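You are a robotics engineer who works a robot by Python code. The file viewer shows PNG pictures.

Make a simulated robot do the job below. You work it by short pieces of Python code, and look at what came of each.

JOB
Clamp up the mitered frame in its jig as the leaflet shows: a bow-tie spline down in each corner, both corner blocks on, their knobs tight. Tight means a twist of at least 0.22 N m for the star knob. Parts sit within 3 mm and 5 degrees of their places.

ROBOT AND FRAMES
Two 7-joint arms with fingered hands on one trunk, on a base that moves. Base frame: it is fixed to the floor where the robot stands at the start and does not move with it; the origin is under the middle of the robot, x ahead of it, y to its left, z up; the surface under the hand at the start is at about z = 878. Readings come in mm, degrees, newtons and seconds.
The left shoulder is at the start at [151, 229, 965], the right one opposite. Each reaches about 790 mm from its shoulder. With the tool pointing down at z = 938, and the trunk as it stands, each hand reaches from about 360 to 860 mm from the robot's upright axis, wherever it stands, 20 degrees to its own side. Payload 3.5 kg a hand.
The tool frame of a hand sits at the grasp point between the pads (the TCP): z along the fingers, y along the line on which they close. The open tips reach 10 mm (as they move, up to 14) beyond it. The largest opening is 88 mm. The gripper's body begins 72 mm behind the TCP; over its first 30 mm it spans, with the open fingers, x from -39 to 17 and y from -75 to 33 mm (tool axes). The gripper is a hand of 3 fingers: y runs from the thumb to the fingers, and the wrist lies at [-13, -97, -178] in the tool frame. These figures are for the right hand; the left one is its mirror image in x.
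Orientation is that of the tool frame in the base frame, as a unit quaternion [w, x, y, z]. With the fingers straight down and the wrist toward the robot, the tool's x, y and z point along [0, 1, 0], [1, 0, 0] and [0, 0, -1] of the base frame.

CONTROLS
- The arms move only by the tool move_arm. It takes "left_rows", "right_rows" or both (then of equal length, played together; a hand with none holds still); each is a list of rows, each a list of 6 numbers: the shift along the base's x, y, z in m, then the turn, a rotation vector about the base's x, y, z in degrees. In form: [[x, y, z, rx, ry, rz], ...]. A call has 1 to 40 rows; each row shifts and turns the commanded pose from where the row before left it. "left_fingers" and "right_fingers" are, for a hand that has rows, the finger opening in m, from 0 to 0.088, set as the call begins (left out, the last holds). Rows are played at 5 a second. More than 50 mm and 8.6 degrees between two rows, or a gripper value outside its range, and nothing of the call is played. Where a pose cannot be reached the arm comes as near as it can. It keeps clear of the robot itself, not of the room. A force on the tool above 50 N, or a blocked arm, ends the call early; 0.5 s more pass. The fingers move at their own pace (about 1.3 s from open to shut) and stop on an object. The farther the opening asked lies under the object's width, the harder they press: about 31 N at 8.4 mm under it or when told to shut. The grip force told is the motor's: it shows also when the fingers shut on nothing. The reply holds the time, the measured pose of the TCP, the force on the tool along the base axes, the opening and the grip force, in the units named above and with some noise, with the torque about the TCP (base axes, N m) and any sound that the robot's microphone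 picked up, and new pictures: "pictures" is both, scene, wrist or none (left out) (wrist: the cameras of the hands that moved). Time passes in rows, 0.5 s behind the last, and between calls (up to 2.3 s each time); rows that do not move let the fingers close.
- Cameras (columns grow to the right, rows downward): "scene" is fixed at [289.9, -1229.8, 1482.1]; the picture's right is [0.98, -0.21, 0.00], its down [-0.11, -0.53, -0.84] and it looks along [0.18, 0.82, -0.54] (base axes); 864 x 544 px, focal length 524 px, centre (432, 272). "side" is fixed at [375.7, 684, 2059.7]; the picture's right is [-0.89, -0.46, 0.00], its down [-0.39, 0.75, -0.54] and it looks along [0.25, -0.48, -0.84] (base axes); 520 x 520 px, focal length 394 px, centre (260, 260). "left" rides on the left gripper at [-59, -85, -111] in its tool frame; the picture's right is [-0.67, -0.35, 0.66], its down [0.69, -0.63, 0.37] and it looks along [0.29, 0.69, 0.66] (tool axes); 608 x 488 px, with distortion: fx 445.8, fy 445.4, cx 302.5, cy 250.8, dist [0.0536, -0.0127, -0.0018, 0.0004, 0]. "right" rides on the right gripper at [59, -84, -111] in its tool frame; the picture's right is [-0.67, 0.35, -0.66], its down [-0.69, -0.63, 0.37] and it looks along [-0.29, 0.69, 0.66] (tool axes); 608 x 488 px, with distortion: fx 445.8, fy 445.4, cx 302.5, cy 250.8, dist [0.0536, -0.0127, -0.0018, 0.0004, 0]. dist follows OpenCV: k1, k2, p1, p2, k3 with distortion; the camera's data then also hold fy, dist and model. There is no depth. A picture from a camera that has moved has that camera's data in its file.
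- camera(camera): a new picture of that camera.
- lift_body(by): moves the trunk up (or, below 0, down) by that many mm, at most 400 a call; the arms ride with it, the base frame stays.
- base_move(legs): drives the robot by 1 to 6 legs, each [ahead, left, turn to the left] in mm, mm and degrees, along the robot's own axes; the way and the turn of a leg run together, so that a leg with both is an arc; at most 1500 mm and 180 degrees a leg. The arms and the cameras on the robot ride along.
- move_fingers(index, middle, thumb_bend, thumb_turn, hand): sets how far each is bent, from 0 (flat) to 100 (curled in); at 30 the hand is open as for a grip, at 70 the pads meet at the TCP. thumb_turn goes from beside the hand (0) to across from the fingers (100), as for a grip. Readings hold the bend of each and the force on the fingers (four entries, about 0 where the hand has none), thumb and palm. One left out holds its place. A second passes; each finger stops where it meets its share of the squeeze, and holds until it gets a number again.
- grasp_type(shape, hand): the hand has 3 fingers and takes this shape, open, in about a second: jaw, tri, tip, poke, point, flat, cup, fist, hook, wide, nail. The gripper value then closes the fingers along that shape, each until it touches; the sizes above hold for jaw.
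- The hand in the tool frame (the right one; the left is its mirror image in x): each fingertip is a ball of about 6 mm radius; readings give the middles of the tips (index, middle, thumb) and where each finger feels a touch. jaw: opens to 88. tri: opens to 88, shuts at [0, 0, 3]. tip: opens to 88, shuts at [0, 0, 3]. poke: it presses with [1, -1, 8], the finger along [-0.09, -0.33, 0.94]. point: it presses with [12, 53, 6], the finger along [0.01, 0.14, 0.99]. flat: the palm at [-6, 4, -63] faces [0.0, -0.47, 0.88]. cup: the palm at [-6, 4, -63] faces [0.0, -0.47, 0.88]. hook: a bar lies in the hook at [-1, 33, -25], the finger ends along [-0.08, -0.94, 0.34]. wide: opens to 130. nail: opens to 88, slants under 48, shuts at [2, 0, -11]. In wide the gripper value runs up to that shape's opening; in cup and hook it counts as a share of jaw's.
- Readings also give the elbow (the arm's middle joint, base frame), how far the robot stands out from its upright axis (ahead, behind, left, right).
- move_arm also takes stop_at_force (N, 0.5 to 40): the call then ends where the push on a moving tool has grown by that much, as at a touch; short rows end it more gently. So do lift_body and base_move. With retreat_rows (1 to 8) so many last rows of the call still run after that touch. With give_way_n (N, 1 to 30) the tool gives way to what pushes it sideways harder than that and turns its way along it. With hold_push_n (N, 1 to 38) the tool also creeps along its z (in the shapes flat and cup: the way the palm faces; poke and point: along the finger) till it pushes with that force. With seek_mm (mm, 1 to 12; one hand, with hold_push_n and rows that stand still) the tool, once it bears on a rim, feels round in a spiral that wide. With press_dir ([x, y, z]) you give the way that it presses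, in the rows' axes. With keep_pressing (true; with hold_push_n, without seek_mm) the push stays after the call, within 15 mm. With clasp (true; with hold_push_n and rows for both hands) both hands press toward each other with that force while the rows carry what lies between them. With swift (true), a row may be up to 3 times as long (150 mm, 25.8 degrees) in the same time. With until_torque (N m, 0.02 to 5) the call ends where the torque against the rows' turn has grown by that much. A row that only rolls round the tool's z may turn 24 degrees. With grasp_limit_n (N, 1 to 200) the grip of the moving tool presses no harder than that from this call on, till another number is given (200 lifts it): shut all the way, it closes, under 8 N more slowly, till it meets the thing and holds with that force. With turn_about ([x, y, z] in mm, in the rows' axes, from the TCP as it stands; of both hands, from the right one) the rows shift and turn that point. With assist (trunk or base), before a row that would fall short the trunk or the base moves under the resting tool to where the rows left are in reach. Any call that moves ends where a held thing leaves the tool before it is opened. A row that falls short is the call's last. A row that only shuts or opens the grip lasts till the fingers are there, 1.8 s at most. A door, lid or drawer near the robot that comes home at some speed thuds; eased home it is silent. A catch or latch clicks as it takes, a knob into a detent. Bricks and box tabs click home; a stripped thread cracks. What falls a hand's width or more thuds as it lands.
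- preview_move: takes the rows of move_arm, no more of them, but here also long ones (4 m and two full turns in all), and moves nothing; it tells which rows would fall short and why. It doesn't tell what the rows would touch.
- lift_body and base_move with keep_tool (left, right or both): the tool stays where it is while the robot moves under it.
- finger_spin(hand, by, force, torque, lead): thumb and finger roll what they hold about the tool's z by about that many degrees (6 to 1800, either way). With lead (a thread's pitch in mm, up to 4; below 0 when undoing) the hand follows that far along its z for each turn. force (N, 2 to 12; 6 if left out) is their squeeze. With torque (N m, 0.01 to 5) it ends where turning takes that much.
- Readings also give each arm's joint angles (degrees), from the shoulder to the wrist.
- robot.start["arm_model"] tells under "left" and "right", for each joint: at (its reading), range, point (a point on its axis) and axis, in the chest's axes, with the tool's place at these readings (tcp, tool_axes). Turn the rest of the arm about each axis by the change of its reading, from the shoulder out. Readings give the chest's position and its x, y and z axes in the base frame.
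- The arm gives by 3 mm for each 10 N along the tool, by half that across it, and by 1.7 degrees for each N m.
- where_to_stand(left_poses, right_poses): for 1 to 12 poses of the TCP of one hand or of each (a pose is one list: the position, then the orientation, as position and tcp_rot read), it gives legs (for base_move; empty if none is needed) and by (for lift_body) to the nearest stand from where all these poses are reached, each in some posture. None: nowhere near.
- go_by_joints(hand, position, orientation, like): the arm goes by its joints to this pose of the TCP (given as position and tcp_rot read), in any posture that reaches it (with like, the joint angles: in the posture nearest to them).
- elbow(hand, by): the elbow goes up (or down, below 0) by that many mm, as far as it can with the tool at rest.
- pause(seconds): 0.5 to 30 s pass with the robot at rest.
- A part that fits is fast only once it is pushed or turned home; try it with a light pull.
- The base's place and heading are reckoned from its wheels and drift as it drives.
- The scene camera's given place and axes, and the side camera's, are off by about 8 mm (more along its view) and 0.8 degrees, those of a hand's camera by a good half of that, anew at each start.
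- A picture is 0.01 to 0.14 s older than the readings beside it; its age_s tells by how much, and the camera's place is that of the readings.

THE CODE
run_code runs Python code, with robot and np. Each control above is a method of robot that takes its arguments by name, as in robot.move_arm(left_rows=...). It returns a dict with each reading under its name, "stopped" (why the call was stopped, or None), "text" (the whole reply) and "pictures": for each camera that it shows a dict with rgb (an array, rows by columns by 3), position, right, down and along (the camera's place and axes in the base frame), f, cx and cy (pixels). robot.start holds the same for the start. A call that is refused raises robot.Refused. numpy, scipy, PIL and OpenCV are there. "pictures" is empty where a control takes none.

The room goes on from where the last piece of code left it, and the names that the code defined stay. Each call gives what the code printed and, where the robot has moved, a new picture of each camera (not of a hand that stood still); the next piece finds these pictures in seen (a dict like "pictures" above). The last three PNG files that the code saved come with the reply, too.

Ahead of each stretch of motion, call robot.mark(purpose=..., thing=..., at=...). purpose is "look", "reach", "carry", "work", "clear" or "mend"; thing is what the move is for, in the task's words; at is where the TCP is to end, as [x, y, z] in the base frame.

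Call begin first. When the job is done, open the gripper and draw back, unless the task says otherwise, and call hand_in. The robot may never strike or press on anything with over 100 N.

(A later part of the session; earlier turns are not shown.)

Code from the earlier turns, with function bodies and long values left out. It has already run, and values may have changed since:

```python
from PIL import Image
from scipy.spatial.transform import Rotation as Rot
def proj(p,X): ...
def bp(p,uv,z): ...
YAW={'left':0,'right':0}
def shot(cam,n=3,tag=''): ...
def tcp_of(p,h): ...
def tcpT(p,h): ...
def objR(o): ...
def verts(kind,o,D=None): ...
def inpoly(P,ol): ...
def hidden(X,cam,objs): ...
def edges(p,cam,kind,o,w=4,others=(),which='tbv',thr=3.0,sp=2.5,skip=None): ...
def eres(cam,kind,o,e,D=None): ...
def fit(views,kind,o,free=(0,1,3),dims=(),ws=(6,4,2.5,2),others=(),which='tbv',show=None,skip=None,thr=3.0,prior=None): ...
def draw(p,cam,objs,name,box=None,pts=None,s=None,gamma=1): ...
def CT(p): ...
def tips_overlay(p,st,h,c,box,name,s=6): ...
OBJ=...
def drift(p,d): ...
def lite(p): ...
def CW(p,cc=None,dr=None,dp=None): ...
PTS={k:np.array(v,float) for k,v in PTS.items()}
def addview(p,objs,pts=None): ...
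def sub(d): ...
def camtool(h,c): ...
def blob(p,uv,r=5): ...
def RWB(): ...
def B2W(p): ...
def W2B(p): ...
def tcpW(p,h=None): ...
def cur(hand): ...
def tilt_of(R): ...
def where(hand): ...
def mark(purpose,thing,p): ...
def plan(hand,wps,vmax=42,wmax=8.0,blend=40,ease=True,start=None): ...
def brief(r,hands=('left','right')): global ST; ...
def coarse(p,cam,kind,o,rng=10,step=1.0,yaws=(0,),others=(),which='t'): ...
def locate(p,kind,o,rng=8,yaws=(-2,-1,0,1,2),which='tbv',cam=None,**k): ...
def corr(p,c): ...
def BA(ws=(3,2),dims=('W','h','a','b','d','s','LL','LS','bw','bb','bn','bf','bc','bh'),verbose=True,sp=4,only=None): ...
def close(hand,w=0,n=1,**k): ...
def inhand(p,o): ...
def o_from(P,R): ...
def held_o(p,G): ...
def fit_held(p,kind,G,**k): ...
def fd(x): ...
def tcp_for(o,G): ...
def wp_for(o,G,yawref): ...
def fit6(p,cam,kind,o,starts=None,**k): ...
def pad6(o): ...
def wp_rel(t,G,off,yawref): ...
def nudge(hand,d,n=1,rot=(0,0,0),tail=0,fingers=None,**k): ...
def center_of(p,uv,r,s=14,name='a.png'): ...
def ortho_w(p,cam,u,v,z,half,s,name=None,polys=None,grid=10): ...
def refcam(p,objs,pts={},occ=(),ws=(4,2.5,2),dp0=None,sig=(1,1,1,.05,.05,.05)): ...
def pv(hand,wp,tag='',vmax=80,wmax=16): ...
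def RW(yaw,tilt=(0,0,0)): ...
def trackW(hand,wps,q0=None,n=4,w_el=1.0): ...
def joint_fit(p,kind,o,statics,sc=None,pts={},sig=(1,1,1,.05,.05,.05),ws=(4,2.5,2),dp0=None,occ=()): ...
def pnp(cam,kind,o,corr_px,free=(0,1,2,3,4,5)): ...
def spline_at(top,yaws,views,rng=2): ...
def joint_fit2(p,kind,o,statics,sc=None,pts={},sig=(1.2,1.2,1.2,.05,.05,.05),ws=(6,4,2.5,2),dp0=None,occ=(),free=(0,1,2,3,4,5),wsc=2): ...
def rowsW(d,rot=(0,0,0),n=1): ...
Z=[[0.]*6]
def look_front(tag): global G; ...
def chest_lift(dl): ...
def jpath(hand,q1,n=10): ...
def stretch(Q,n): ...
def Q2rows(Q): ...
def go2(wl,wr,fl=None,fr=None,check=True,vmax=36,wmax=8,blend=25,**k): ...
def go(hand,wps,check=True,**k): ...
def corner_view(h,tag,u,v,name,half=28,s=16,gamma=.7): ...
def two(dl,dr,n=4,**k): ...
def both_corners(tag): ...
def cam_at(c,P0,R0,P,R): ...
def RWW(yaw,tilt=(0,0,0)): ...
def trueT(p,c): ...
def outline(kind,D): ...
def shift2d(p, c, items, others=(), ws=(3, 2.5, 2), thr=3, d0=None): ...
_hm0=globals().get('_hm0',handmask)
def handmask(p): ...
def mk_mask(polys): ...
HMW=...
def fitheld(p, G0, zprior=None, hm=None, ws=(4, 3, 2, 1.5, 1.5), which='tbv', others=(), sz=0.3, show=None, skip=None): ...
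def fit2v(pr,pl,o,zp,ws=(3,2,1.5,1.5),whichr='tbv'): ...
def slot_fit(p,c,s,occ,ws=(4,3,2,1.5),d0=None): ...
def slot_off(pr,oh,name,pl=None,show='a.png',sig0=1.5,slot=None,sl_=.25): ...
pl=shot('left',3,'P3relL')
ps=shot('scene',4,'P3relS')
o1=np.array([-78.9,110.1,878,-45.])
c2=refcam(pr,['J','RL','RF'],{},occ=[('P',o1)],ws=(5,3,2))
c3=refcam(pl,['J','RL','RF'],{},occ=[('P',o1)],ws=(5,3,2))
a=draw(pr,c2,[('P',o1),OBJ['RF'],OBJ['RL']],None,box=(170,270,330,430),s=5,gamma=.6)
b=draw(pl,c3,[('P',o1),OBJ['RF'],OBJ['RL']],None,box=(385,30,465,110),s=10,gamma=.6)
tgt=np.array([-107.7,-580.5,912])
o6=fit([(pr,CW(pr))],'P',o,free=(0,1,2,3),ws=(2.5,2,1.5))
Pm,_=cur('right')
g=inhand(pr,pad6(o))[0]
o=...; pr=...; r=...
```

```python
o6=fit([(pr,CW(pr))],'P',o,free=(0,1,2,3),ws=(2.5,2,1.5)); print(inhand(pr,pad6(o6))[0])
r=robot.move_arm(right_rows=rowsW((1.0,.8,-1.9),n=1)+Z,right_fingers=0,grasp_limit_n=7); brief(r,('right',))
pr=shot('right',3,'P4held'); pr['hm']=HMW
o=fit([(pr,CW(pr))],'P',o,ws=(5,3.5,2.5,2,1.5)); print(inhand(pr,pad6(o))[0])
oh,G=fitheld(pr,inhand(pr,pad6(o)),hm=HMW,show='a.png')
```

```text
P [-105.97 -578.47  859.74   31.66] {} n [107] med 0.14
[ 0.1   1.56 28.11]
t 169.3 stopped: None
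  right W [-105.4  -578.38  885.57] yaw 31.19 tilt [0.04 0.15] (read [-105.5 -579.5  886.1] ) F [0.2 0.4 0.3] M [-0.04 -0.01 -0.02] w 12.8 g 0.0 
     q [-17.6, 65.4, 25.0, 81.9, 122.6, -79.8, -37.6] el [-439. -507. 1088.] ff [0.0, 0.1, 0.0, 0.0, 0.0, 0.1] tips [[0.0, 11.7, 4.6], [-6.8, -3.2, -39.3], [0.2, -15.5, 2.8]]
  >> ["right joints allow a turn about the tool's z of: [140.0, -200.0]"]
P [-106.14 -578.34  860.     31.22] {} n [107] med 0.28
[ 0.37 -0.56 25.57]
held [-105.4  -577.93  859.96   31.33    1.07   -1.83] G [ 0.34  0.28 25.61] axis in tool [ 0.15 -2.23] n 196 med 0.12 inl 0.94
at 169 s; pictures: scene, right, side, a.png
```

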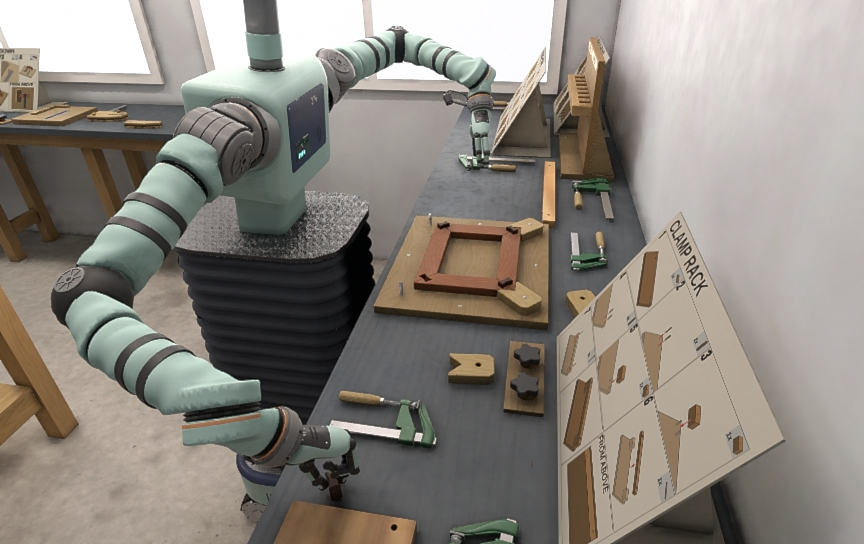

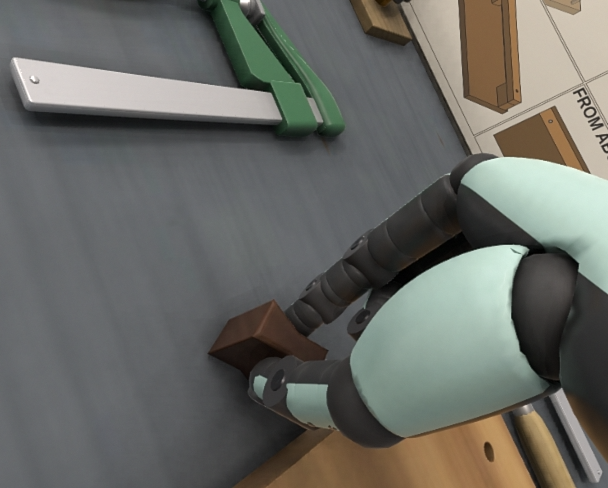

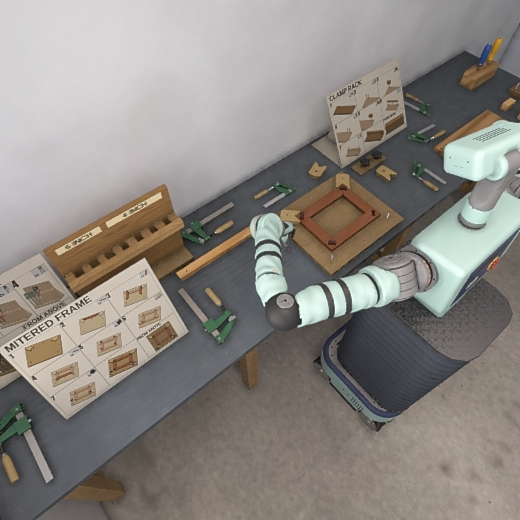

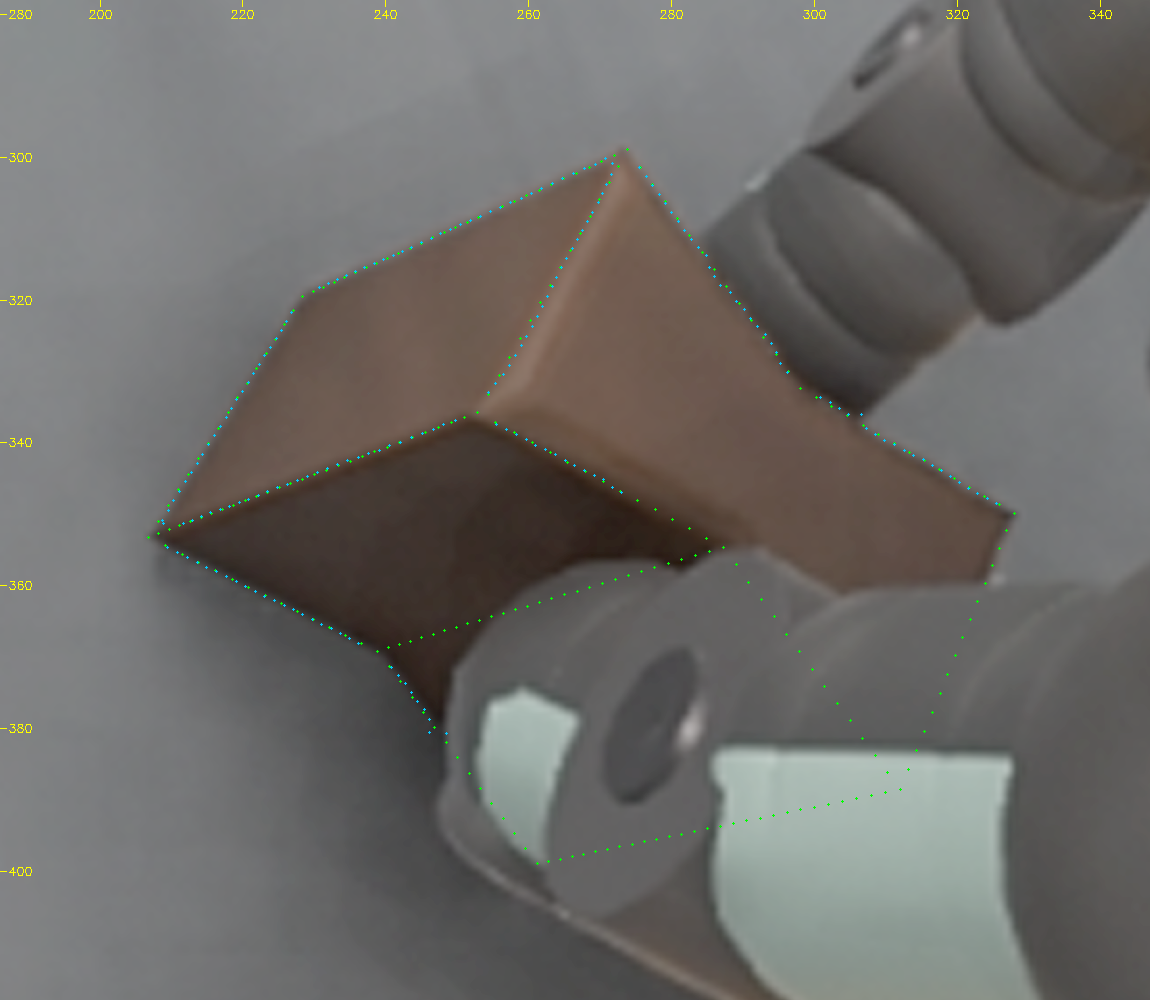

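```python
r=robot.move_arm(right_rows=Z,right_fingers=0,grasp_limit_n=7); brief(r,('right',))
pr=shot('right',3,'P4held2'); pr['hm']=HMW
o=fit([(pr,CW(pr))],'P',o,ws=(5,3.5,2.5,2,1.5)); print(inhand(pr,pad6(o))[0])
oh,G=fitheld(pr,inhand(pr,pad6(o)),hm=HMW,show='a.png',zprior=25.5)
```

```text
t 170.2 stopped: None
  right W [-105.56 -578.01  885.17] yaw 31.19 tilt [0.04 0.15] (read [-105.7 -579.2  885.7] ) F [-0.4 -0.4  0.7] M [-0.03  0.01 -0.02] w 3.2 g 6.8 
     q [-17.7, 65.3, 25.0, 82.0, 122.5, -79.7, -37.6] el [-439. -507. 1088.] ff [6.7, 0.0, 0.0, 0.0, 6.7, 0.0] tips [[1.3, 6.7, 3.7], [-7.1, -2.9, -42.7], [-0.5, -10.9, 1.8]]
  >> ["right joints allow a turn about the tool's z of: [140.0, -200.0]"]
P [-106.48 -578.26  860.     37.58] {} n [113] med 0.33
[ 0.22 -0.87 25.18]
held [-106.69 -578.46  859.69   37.47   -0.71    1.58] G [ 0.16 -1.15 25.49] axis in tool [-0.1   1.61] n 198 med 0.12 inl 0.92
at 170 s; pictures: scene, side, a.png
```

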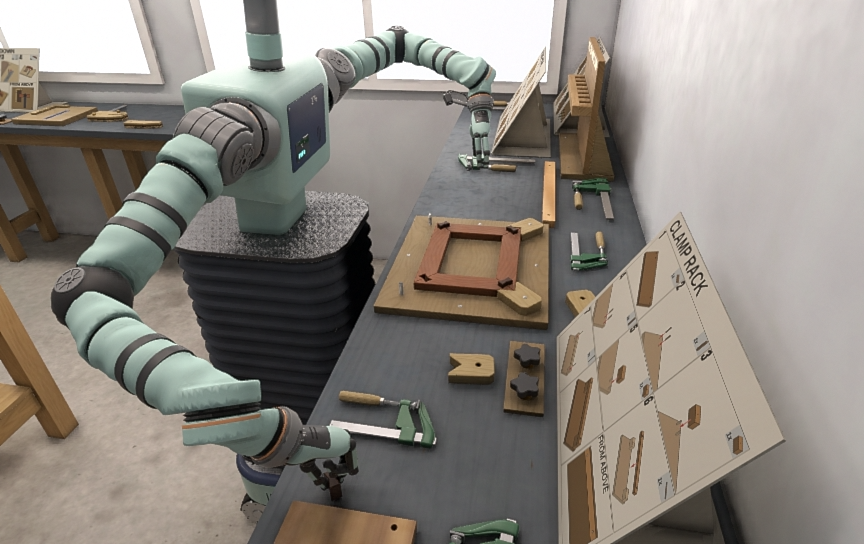

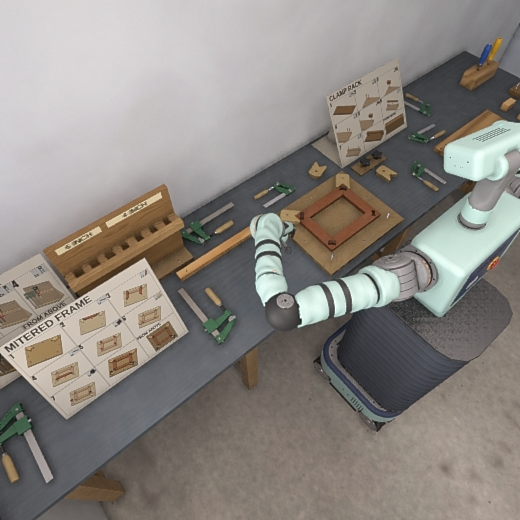

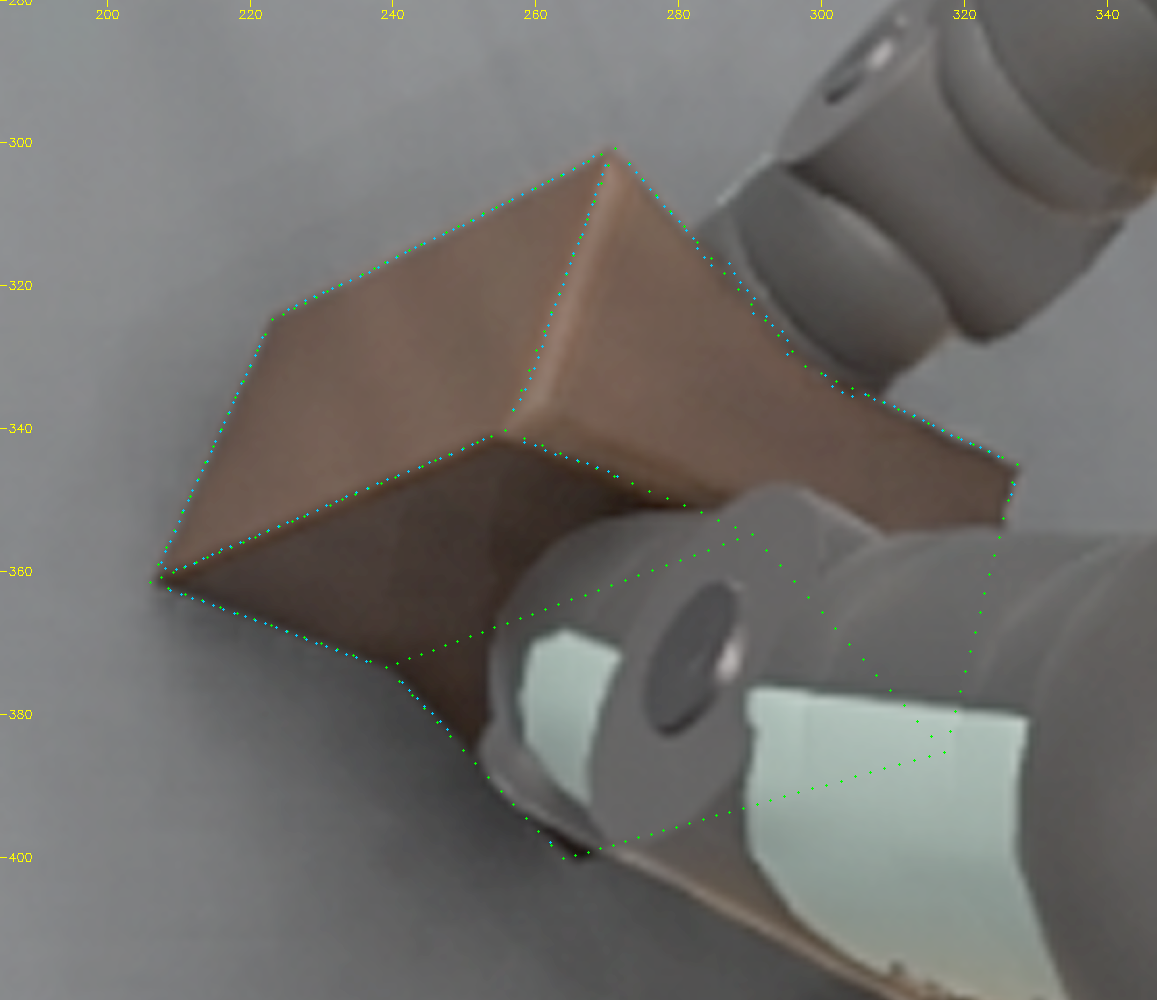

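```python
Pm,_=cur('right'); YAW['right']=31.2
w=wp_for(np.array([-79,-110,901.5,45,0,0.]),G,45); print(w)
mark('carry','bow-tie spline',w[0])
go('right',[(Pm+[0,0,58],31.2),(w[0]+[0,0,19],w[1],w[2]),w],vmax=38,blend=20)
pr=shot('right',3,'P4hov'); ps=shot('scene',6,'P4hovS')
oh,G1=fitheld(pr,G,hm=HMW,show='b.png',ws=(5,4,3,2,1.5,1.5))
off=slot_off(pr,oh,'FR',None)
```

```text
(array([ -78.59, -109.82,  927.01]), np.float64(38.720544721254086), array([ 0.93, -1.32, -0.  ]))
t 174.8 stopped: None
  right W [ -80.12 -110.25  927.6 ] yaw 38.50 tilt [ 0.71 -1.55] (read [ -80.4 -110.3  928.8] ) F [-0.2  0.6  0.1] M [ 0.03 -0.02 -0.03] w 2.7 g 3.0 
     q [24.3, 47.9, -33.9, 141.3, 65.8, -96.4, 58.9] el [-268. -429. 1007.] ff [3.8, 0.0, 0.1, 0.0, 3.8, 0.1] tips [[0.8, 6.6, 3.9], [-7.3, -3.5, -44.8], [0.4, -10.2, 3.4]]
  >> ["right joints allow a turn about the tool's z of: [70.0, -290.0]"]
held [ -81.4  -110.17  902.16   38.14    0.58   -0.22] G [ 1.05 -1.69 25.4 ] axis in tool [-0.73  1.13] n 218 med 0.16 inl 0.83
right spline [-0. -0.] 155 0.14 slot [-0.24 -0.51] 42 0.25
  one view: foot - slot [-2.79 -0.43  5.86]
  foot - slot [-2.79 -0.43  5.86] res [-0.26 -0.17 -0.2  -0.02 -0.03] yaw -6.857321786368722 tilt [ 0.58 -0.22]
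at 175 s; pictures: scene, right, side, b.png, a.png
```

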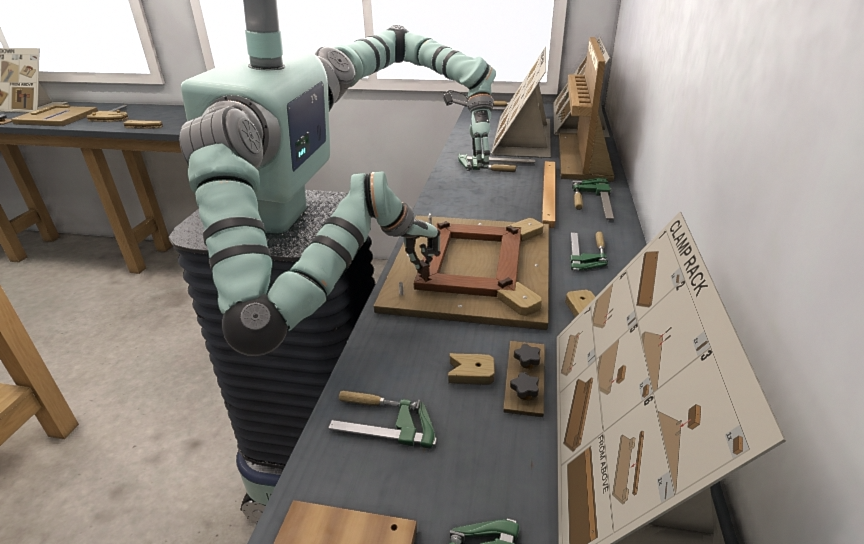

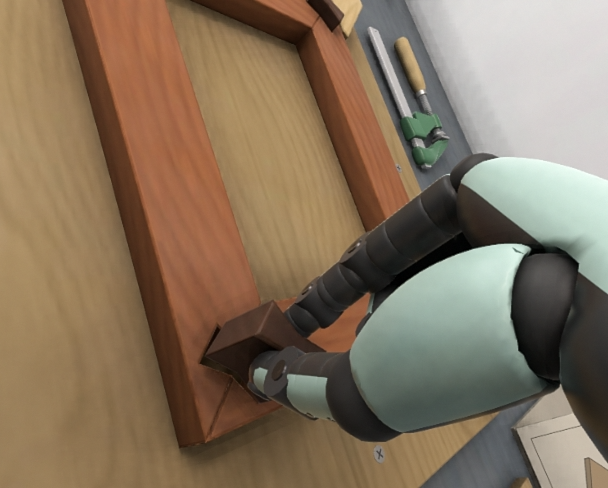

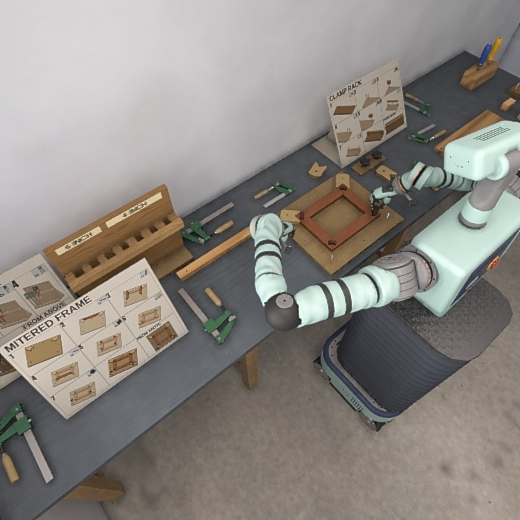

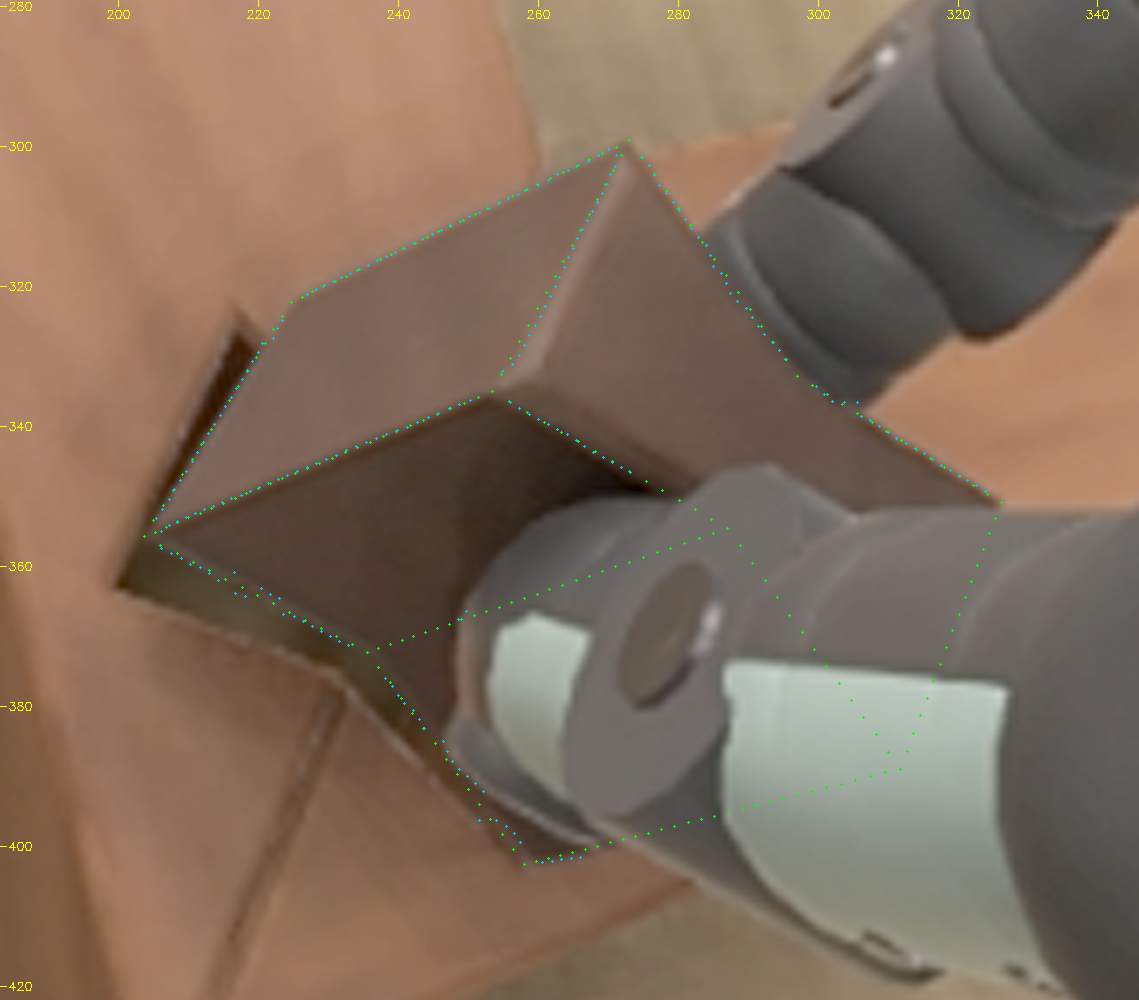

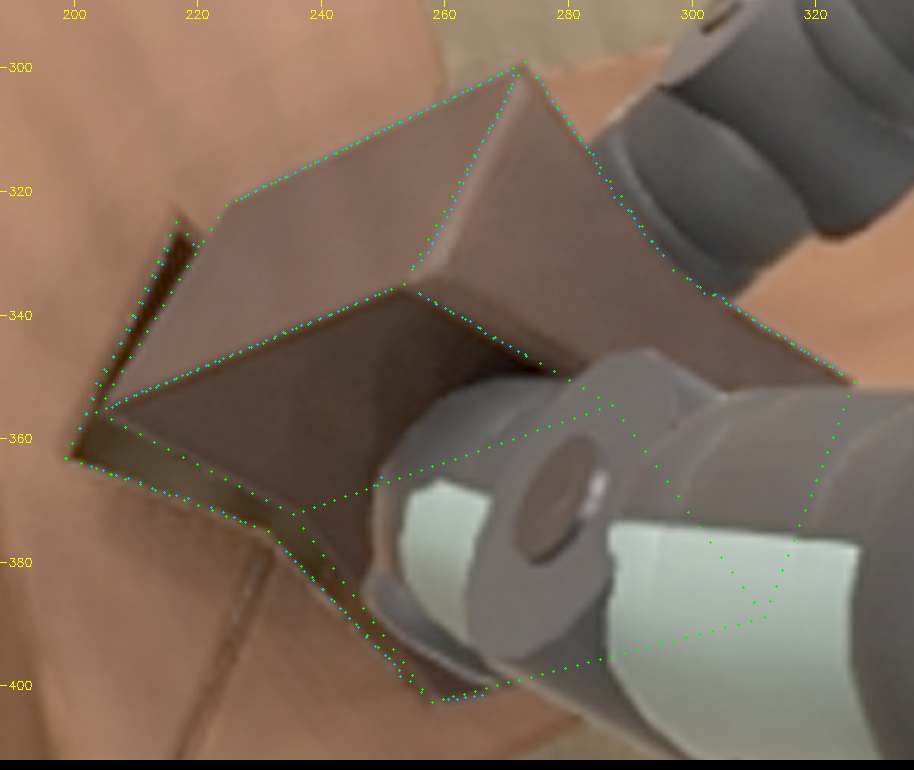

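```python
G=G1
def truefoot(pr,G,objs,ptn):
    c=CW(pr); oh=held_o(pr,G); hm=pr.get('hm'); pr['hm']=_hm0(pr)|hm
    c2=refcam(pr,objs,{n:blob(pr,proj(c,PTS[n]),r) for n,r in ptn},occ=[('P',oh),OBJ['Q2'],OBJ['Q3']],ws=(5,3,2)); pr['hm']=hm
    Pt,Rt=trueT(pr,c2); print('true tcp',Pt,'read',tcpW(pr)[0],'foot',Pt+Rt@G[0]); return c2
c2=truefoot(pr,G,['J','RF','RR','RL','RB'],[('SR',12)])
nudge('right',(2.4,.5,-3.2),n=2,rot=(-.4,.1,6.8),tail=1)
pr=shot('right',3,'P4hov2')
oh,G=fitheld(pr,G,hm=HMW,which='tv',ws=(3,2,1.5,1.5),zprior=25.4)
c2=truefoot(pr,G,['J','RF','RR','RL','RB'],[('SR',12)])
off=slot_off(pr,oh,'FR',None)
```

```text
refcam shift [ 0.21 -0.52 -1.23] rot [ 0.1  -0.03 -0.05] n [18, 124, 59, 26, 68] {'SR': [-0.1, -0.7]}
true tcp [ -79.96 -110.86  926.32] read [ -80.12 -110.25  927.6 ] foot [ -81.25 -110.82  900.88]
t 175.6 stopped: None
  right W [ -77.5  -110.57  924.65] yaw 45.14 tilt [ 0.68 -1.2 ] (read [ -77.2 -109.5  924.3] ) F [0.6 0.7 0.1] M [0.01 0.02 0.02] w 2.7 g 3.2 
     q [24.8, 49.4, -33.4, 138.8, 69.2, -90.8, 49.1] el [-262. -435. 1011.] ff [3.7, 0.1, 0.0, 0.0, 3.8, 0.1] tips [[0.8, 6.6, 3.9], [-7.3, -3.5, -44.8], [0.4, -10.2, 3.4]]
  >> ["right joints allow a turn about the tool's z of: [60.0, -290.0]"]
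held [ -78.86 -110.62  899.07   44.74    0.55    0.21] G [ 1.09 -1.59 25.53] axis in tool [-0.91  1.08] n 156 med 0.12 inl 0.88
Traceback (most recent call last):
  File "code122", line 10, in <module>
    c2=truefoot(pr,G,['J','RF','RR','RL','RB'],[('SR',12)])
  File "code122", line 4, in truefoot
    c2=refcam(pr,objs,{n:blob(pr,proj(c,PTS[n]),r) for n,r in ptn},occ=[('P',oh),OBJ['Q2'],OBJ['Q3']],ws=(5,3,2)); pr['hm']=hm
                         ~~~~^^^^^^^^^^^^^^^^^^^^^
  File "code22", line 37, in blob
    return (x+(w*xx).sum()/w.sum(),y+(w*yy).sum()/w.sum())
               ~^~~
ValueError: operands could not be broadcast together with shapes (21,25) (25,25)
at 176 s; pictures: scene, right, side
```

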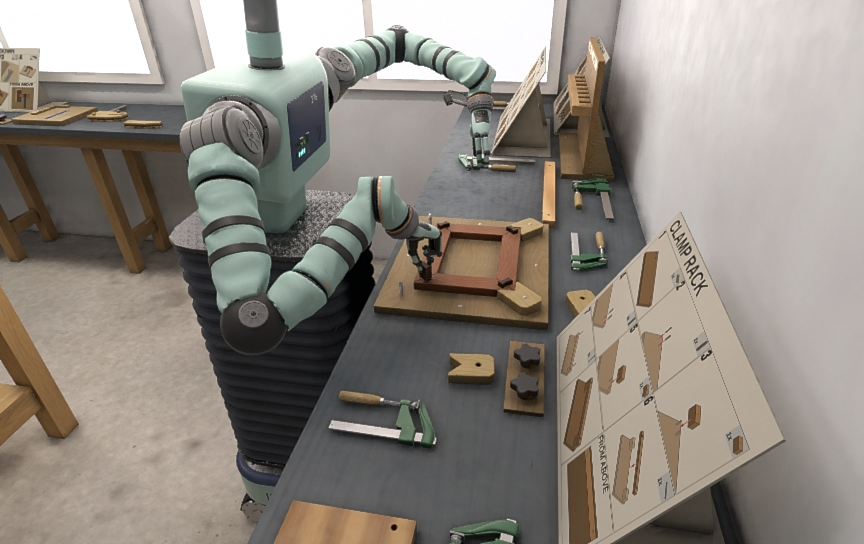

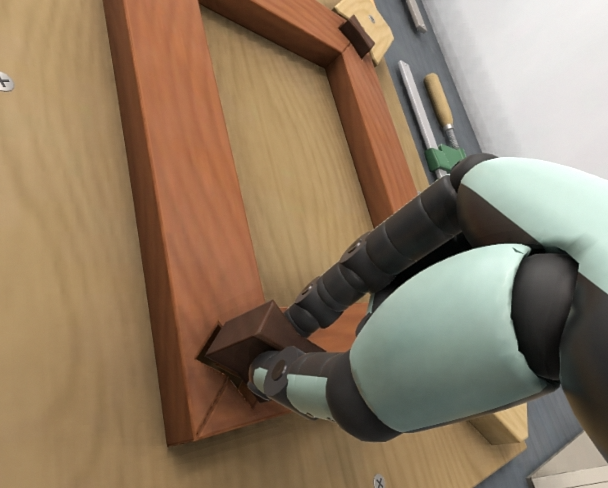

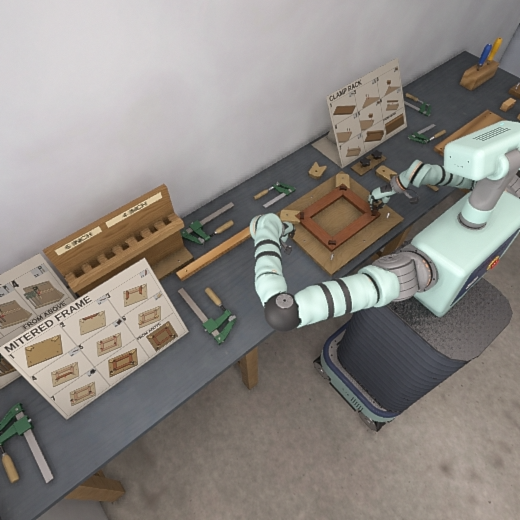

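```python
pr['hm']=HMW
c2=truefoot(pr,G,['J','RF','RR','RL','RB'],[('BL',5)])
off=slot_off(pr,oh,'FR',None)
draw(pr,c2,[OBJ[k] for k in('J','RF','RR','RL','RB','Q2')],'b.png',box=(0,0,608,488),s=2)
```

```text
refcam shift [ 1.    0.54 -1.42] rot [ 0.09  0.01 -0.06] n [16, 127, 60, 45, 63] {'BL': [0.5, -0.8]}
true tcp [ -76.51 -110.08  923.21] read [ -77.5  -110.57  924.65] foot [ -77.87 -110.18  897.64]
right spline [ 0.01 -0.01] 155 0.12 slot [0.52 0.25] 41 0.13
  one view: foot - slot [ 0.26 -0.09  3.22]
  foot - slot [ 0.26 -0.09  3.22] res [0.08 0.35 0.1  0.03 0.02] yaw -0.2624212421727208 tilt [0.55 0.21]
at 176 s; pictures: a.png, b.png
```

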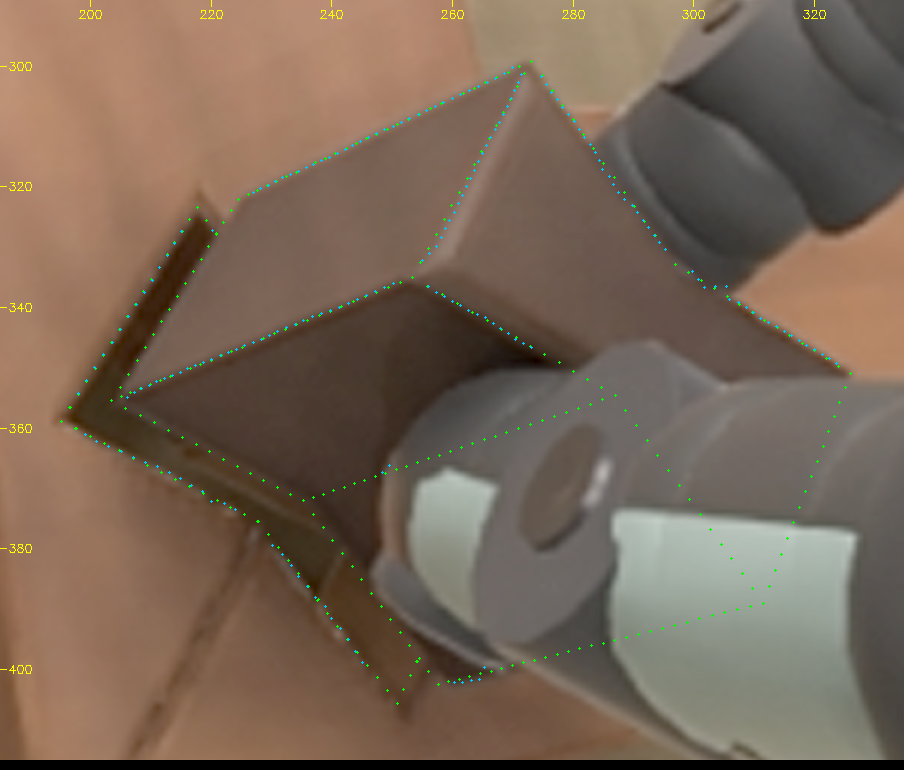

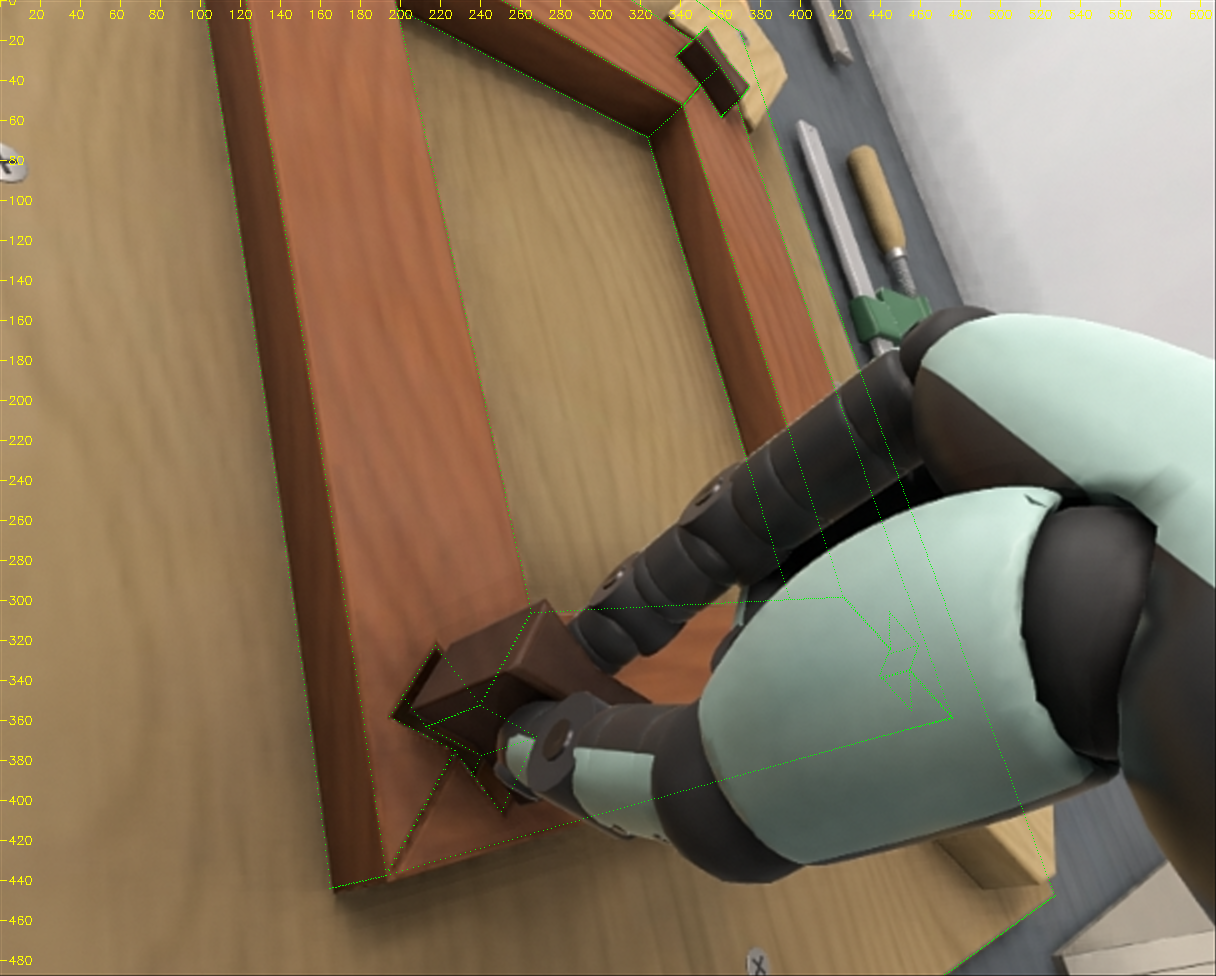

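```python
mark('carry','bow-tie spline',(-78,-110.3,908))
r=robot.move_arm(right_rows=rowsW((-.4,.1,-1),n=1)+rowsW((0,0,-5),n=5)+rowsW((0,0,-10.3),n=3),stop_at_force=2.5); brief(r,('right',))
pr=shot('right',3,'P4in')
oh=held_o(pr,G); print(oh)
a=draw(pr,CW(pr),[('P',oh)],'a.png',box=(180,270,350,430),s=6,gamma=.6)
```

```text
t 177.6 stopped: stopped in row 8 (right hand): the force on the tool changed by as much as was asked; the commanded pose now lies on the row's line, as far along as the tool got
  right W [ -76.48 -110.07  920.08] yaw 45.16 tilt [ 0.69 -1.33] (read [ -75.8 -109.8  920.5] ) F [0.5 0.4 0.5] M [-0.02  0.01 -0.01] w 3.5 g 4.5 
     q [24.3, 49.0, -33.8, 138.1, 68.1, -89.9, 48.3] el [-264. -434. 1007.] ff [4.8, 0.0, 0.0, 0.1, 4.7, 0.1] tips [[0.8, 6.6, 3.9], [-7.3, -2.8, -46.0], [0.8, -11.6, 1.1]]
  >> ["right joints allow a turn about the tool's z of: [80.0, -290.0]", "stopped in row 8 (right hand): the force on the tool changed by as much as was asked; the commanded pose now lies on the row's line, as far along as the tool got"]
[ -77.78 -110.12  894.51   44.76    0.56    0.08]
at 178 s; pictures: scene, right, side, a.png
```

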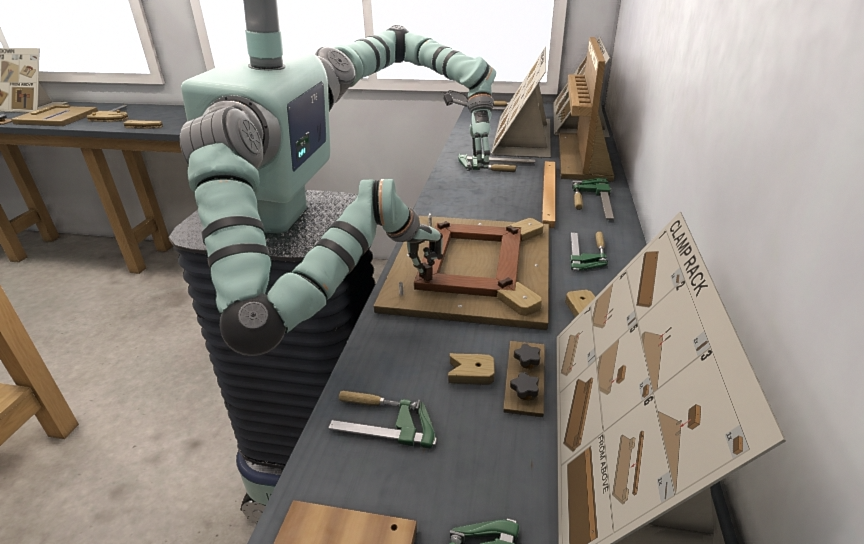

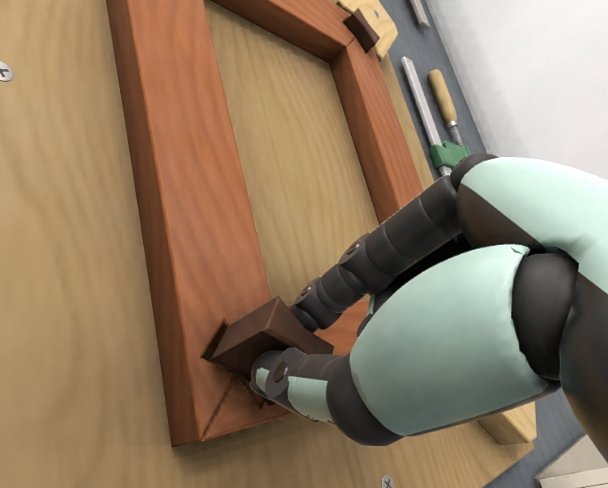

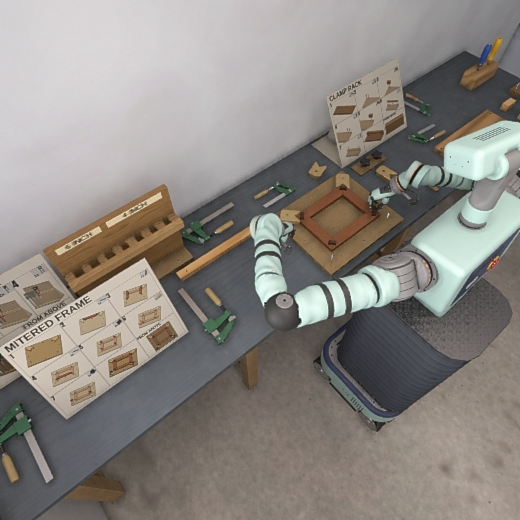

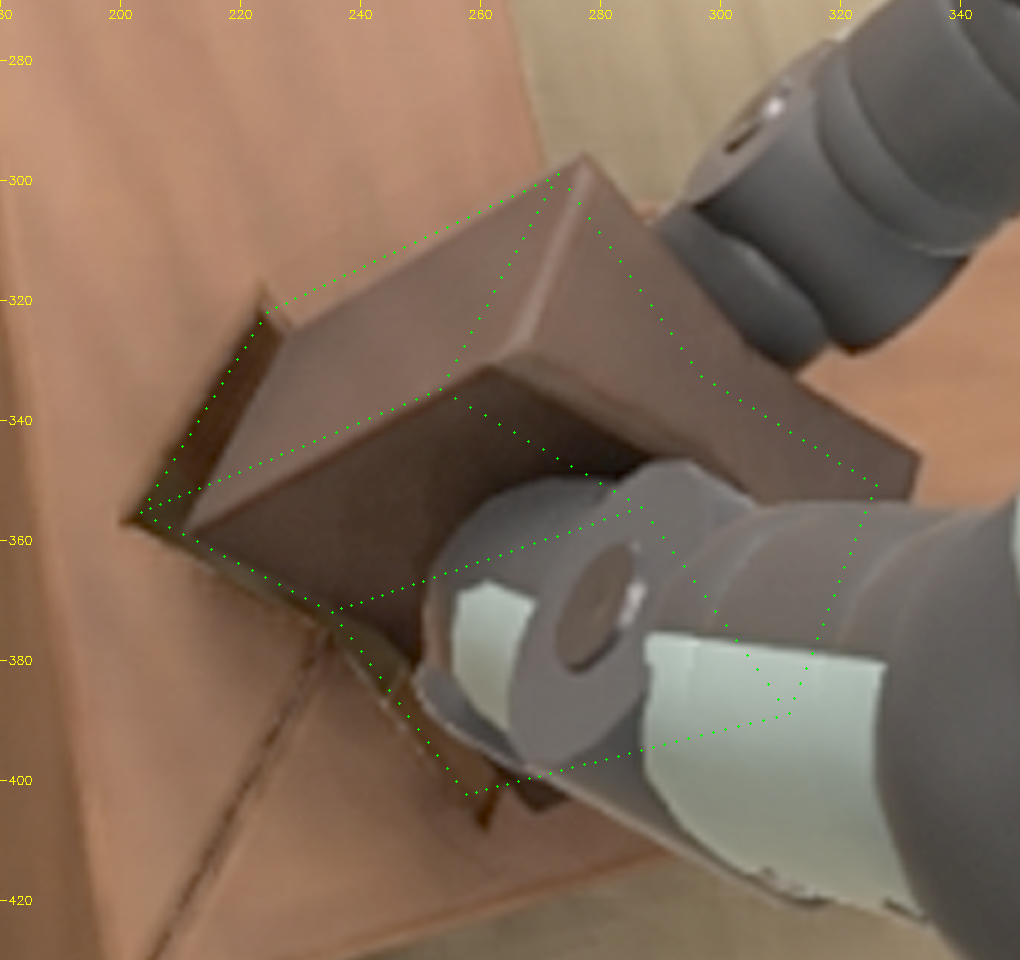

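```python
pr=shot('right',5,'P4in2'); pr['hm']=HMW
op=pnp(CW(pr),'P',oh,{1:(277.5,295.5),2:(261.5,331),5:(333.5,346),7:(229,324),8:(211,358.5),10:(269.5,405.3)})
print(inhand(pr,op)[0])
for zp in (22.5,24):
    oh2,G2=fitheld(pr,inhand(pr,op),hm=HMW,ws=(2.5,2,1.5,1.5),zprior=zp,sz=1,show='b.png')
    print(verts('P',oh2)[6:].round(1))
off=slot_off(pr,oh2,'FR',None)
c2=truefoot(pr,G2,['J','RF','RR','RL','RB'],[('BL',5)])
```

```text
pnp [ -77.33 -111.77  897.96   45.84   -4.1     0.37] 1.0837404093844043
[-0.42 -2.36 22.07]
held [ -78.02 -111.91  898.12   45.76   -4.52    1.86] G [-0.02 -2.94 21.89] axis in tool [1.41 5.92] n 216 med 0.11 inl 0.90
[[ -74.9 -108.8  897.8]
 [ -82.1  -97.5  897.1]
 [ -92.6 -108.2  898.3]
 [ -81.1 -115.1  898.5]
 [ -73.9 -126.3  899.1]
 [ -63.5 -115.6  897.9]]
held [ -77.97 -111.89  898.05   45.78   -4.53    1.89] G [-0.05 -2.9  21.97] axis in tool [1.4  5.95] n 216 med 0.11 inl 0.90
[[ -74.9 -108.7  897.7]
 [ -82.1  -97.5  897. ]
 [ -92.5 -108.2  898.2]
 [ -81.1 -115.   898.4]
 [ -73.9 -126.3  899.1]
 [ -63.4 -115.6  897.9]]
right spline [ 0.01 -0.01] 163 0.1 slot [ 0.36 -0.1 ] 33 0.21
  one view: foot - slot [ 0.9  -1.56  2.  ]
  foot - slot [ 0.9  -1.56  2.  ] res [-0.09  0.22 -0.04  0.02 -0.01] yaw 0.7783620796729522 tilt [-4.53  1.89]
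refcam shift [ 1.54  0.75 -2.65] rot [ 0.04 -0.01 -0.03] n [14, 126, 59, 42, 63] {'BL': [0.5, -0.5]}
true tcp [ -74.96 -109.35  917.4 ] read [ -76.48 -110.07  920.08] foot [ -76.47 -111.19  895.37]
at 178 s; pictures: b.png, a.png
```

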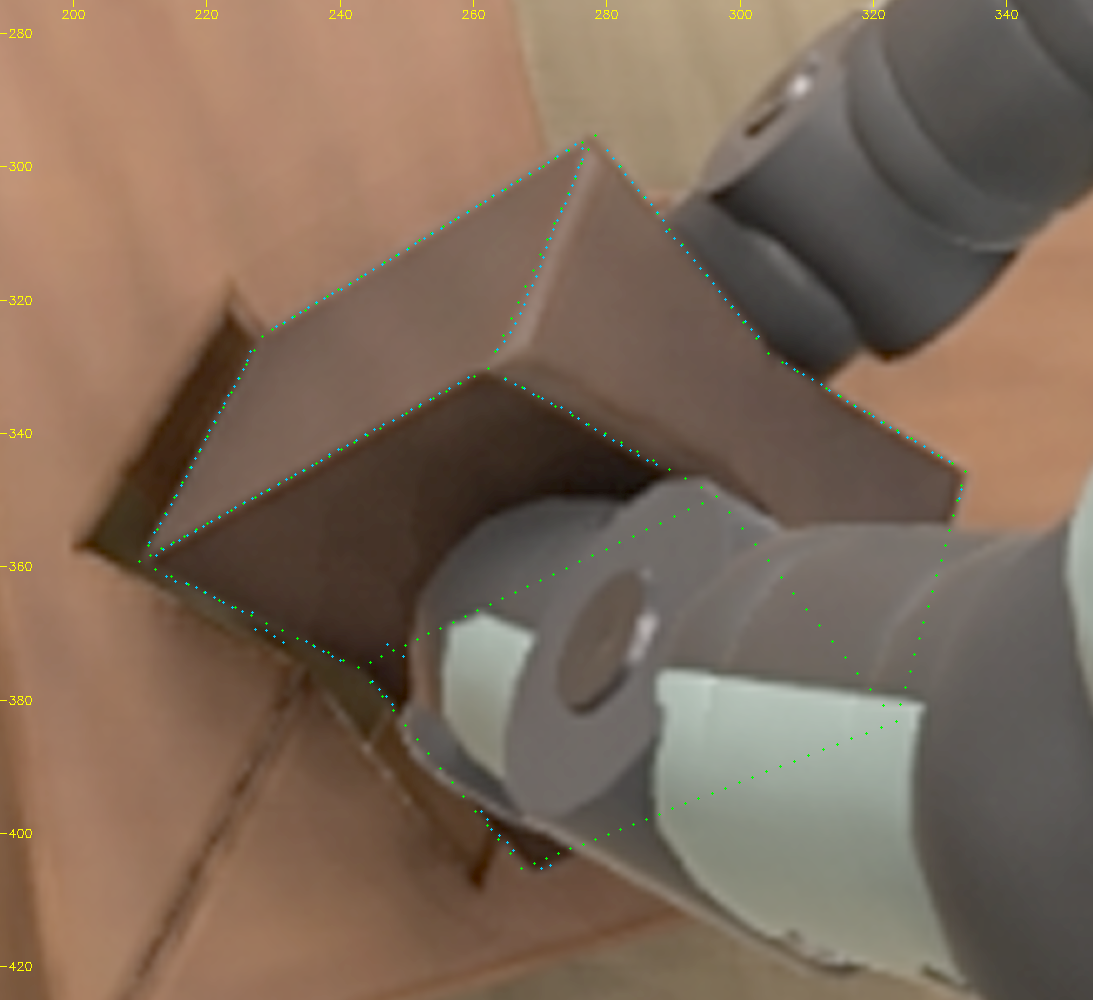

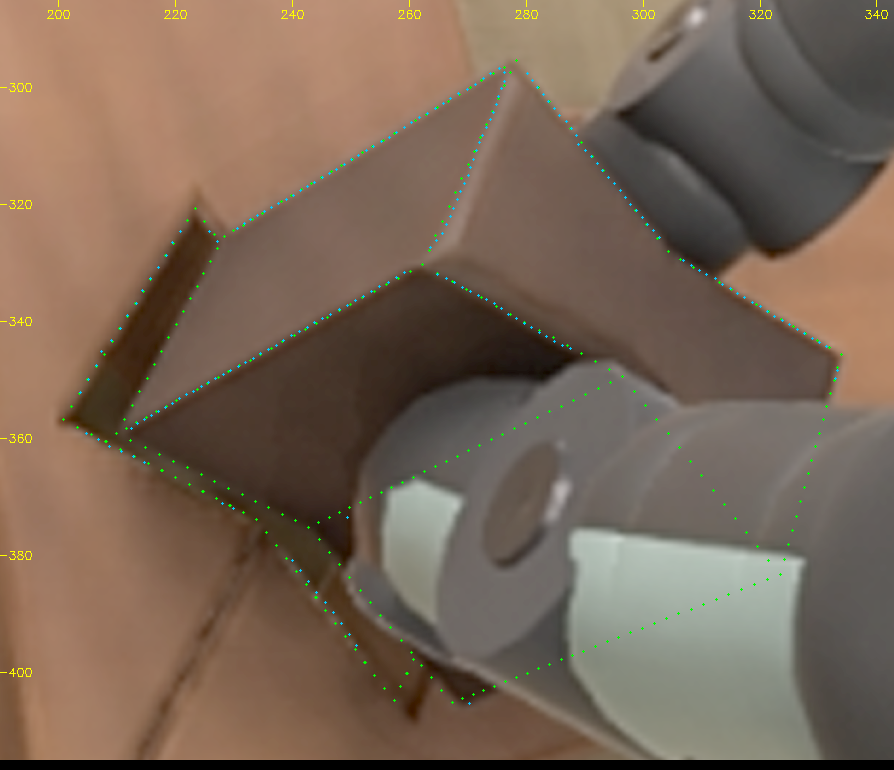

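```python
G=G2
t=np.r_[oh2[:3]+[-2.1,1.4,1.8],45,0,0]; w=wp_for(t,G,45); Pm,Rm=cur('right'); print(w,Pm)
mark('mend','bow-tie spline',w[0])
dr=np.degrees(Rot.from_matrix(RWW(w[1],w[2])@Rm.T).as_rotvec()); d=w[0]-Pm; print(d,dr)
r=robot.move_arm(right_rows=rowsW((0,0,1.8),n=1)+rowsW(d-[0,0,1.8],dr,n=3)+Z); brief(r,('right',))
pr=shot('right',4,'P4hov3')
oh,G=fitheld(pr,G,hm=HMW,ws=(3,2,1.5,1.5),zprior=22,sz=.6,which='tv')
c2=truefoot(pr,G,['J','RF','RR','RL','RB'],[])
off=slot_off(pr,oh,'FR',None)
```

```text
(array([ -79.3 , -110.42,  922.  ]), np.float64(44.26587408631783), array([ 5.16, -3.29,  0.07])) [ -76.48 -110.07  920.08]
[-2.83 -0.36  1.91] [ 4.51 -1.92 -0.78]
t 178.7 stopped: None
  right W [ -79.63 -110.65  919.65] yaw 44.49 tilt [ 5.03 -3.1 ] (read [ -79.6 -110.5  921.4] ) F [ 0.1 -0.2 -0.2] M [ 0.02 -0.   -0.  ] w 4.0 g 3.2 
     q [19.4, 49.6, -30.7, 139.2, 65.0, -83.0, 44.2] el [-291. -441. 1004.] ff [3.6, 0.0, 0.0, 0.0, 3.6, 0.1] tips [[0.8, 6.6, 3.9], [-7.2, -4.1, -44.7], [0.8, -11.2, 3.0]]
  >> ["right joints allow a turn about the tool's z of: [90.0, -280.0]"]
held [ -80.12 -110.61  897.61   43.81    1.52   -1.41] G [-0.16 -2.52 21.9 ] axis in tool [1.32 3.66] n 157 med 0.09 inl 0.92
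refcam shift [ 1.59  0.3  -0.51] rot [0.04 0.01 0.  ] n [19, 131, 59, 60, 61] {}
true tcp [ -78.02 -110.41  919.14] read [ -79.63 -110.65  919.65] foot [ -78.51 -110.38  897.11]
right spline [ 0.01 -0.01] 157 0.11 slot [-0.15  1.03] 31 0.11
  one view: foot - slot [-0.33 -0.59  2.28]
  foot - slot [-0.33 -0.59  2.28] res [ 0.53  0.01  0.45 -0.01  0.07] yaw -1.187107272727765 tilt [ 1.52 -1.41]
at 179 s; pictures: scene, right, side, a.png
```

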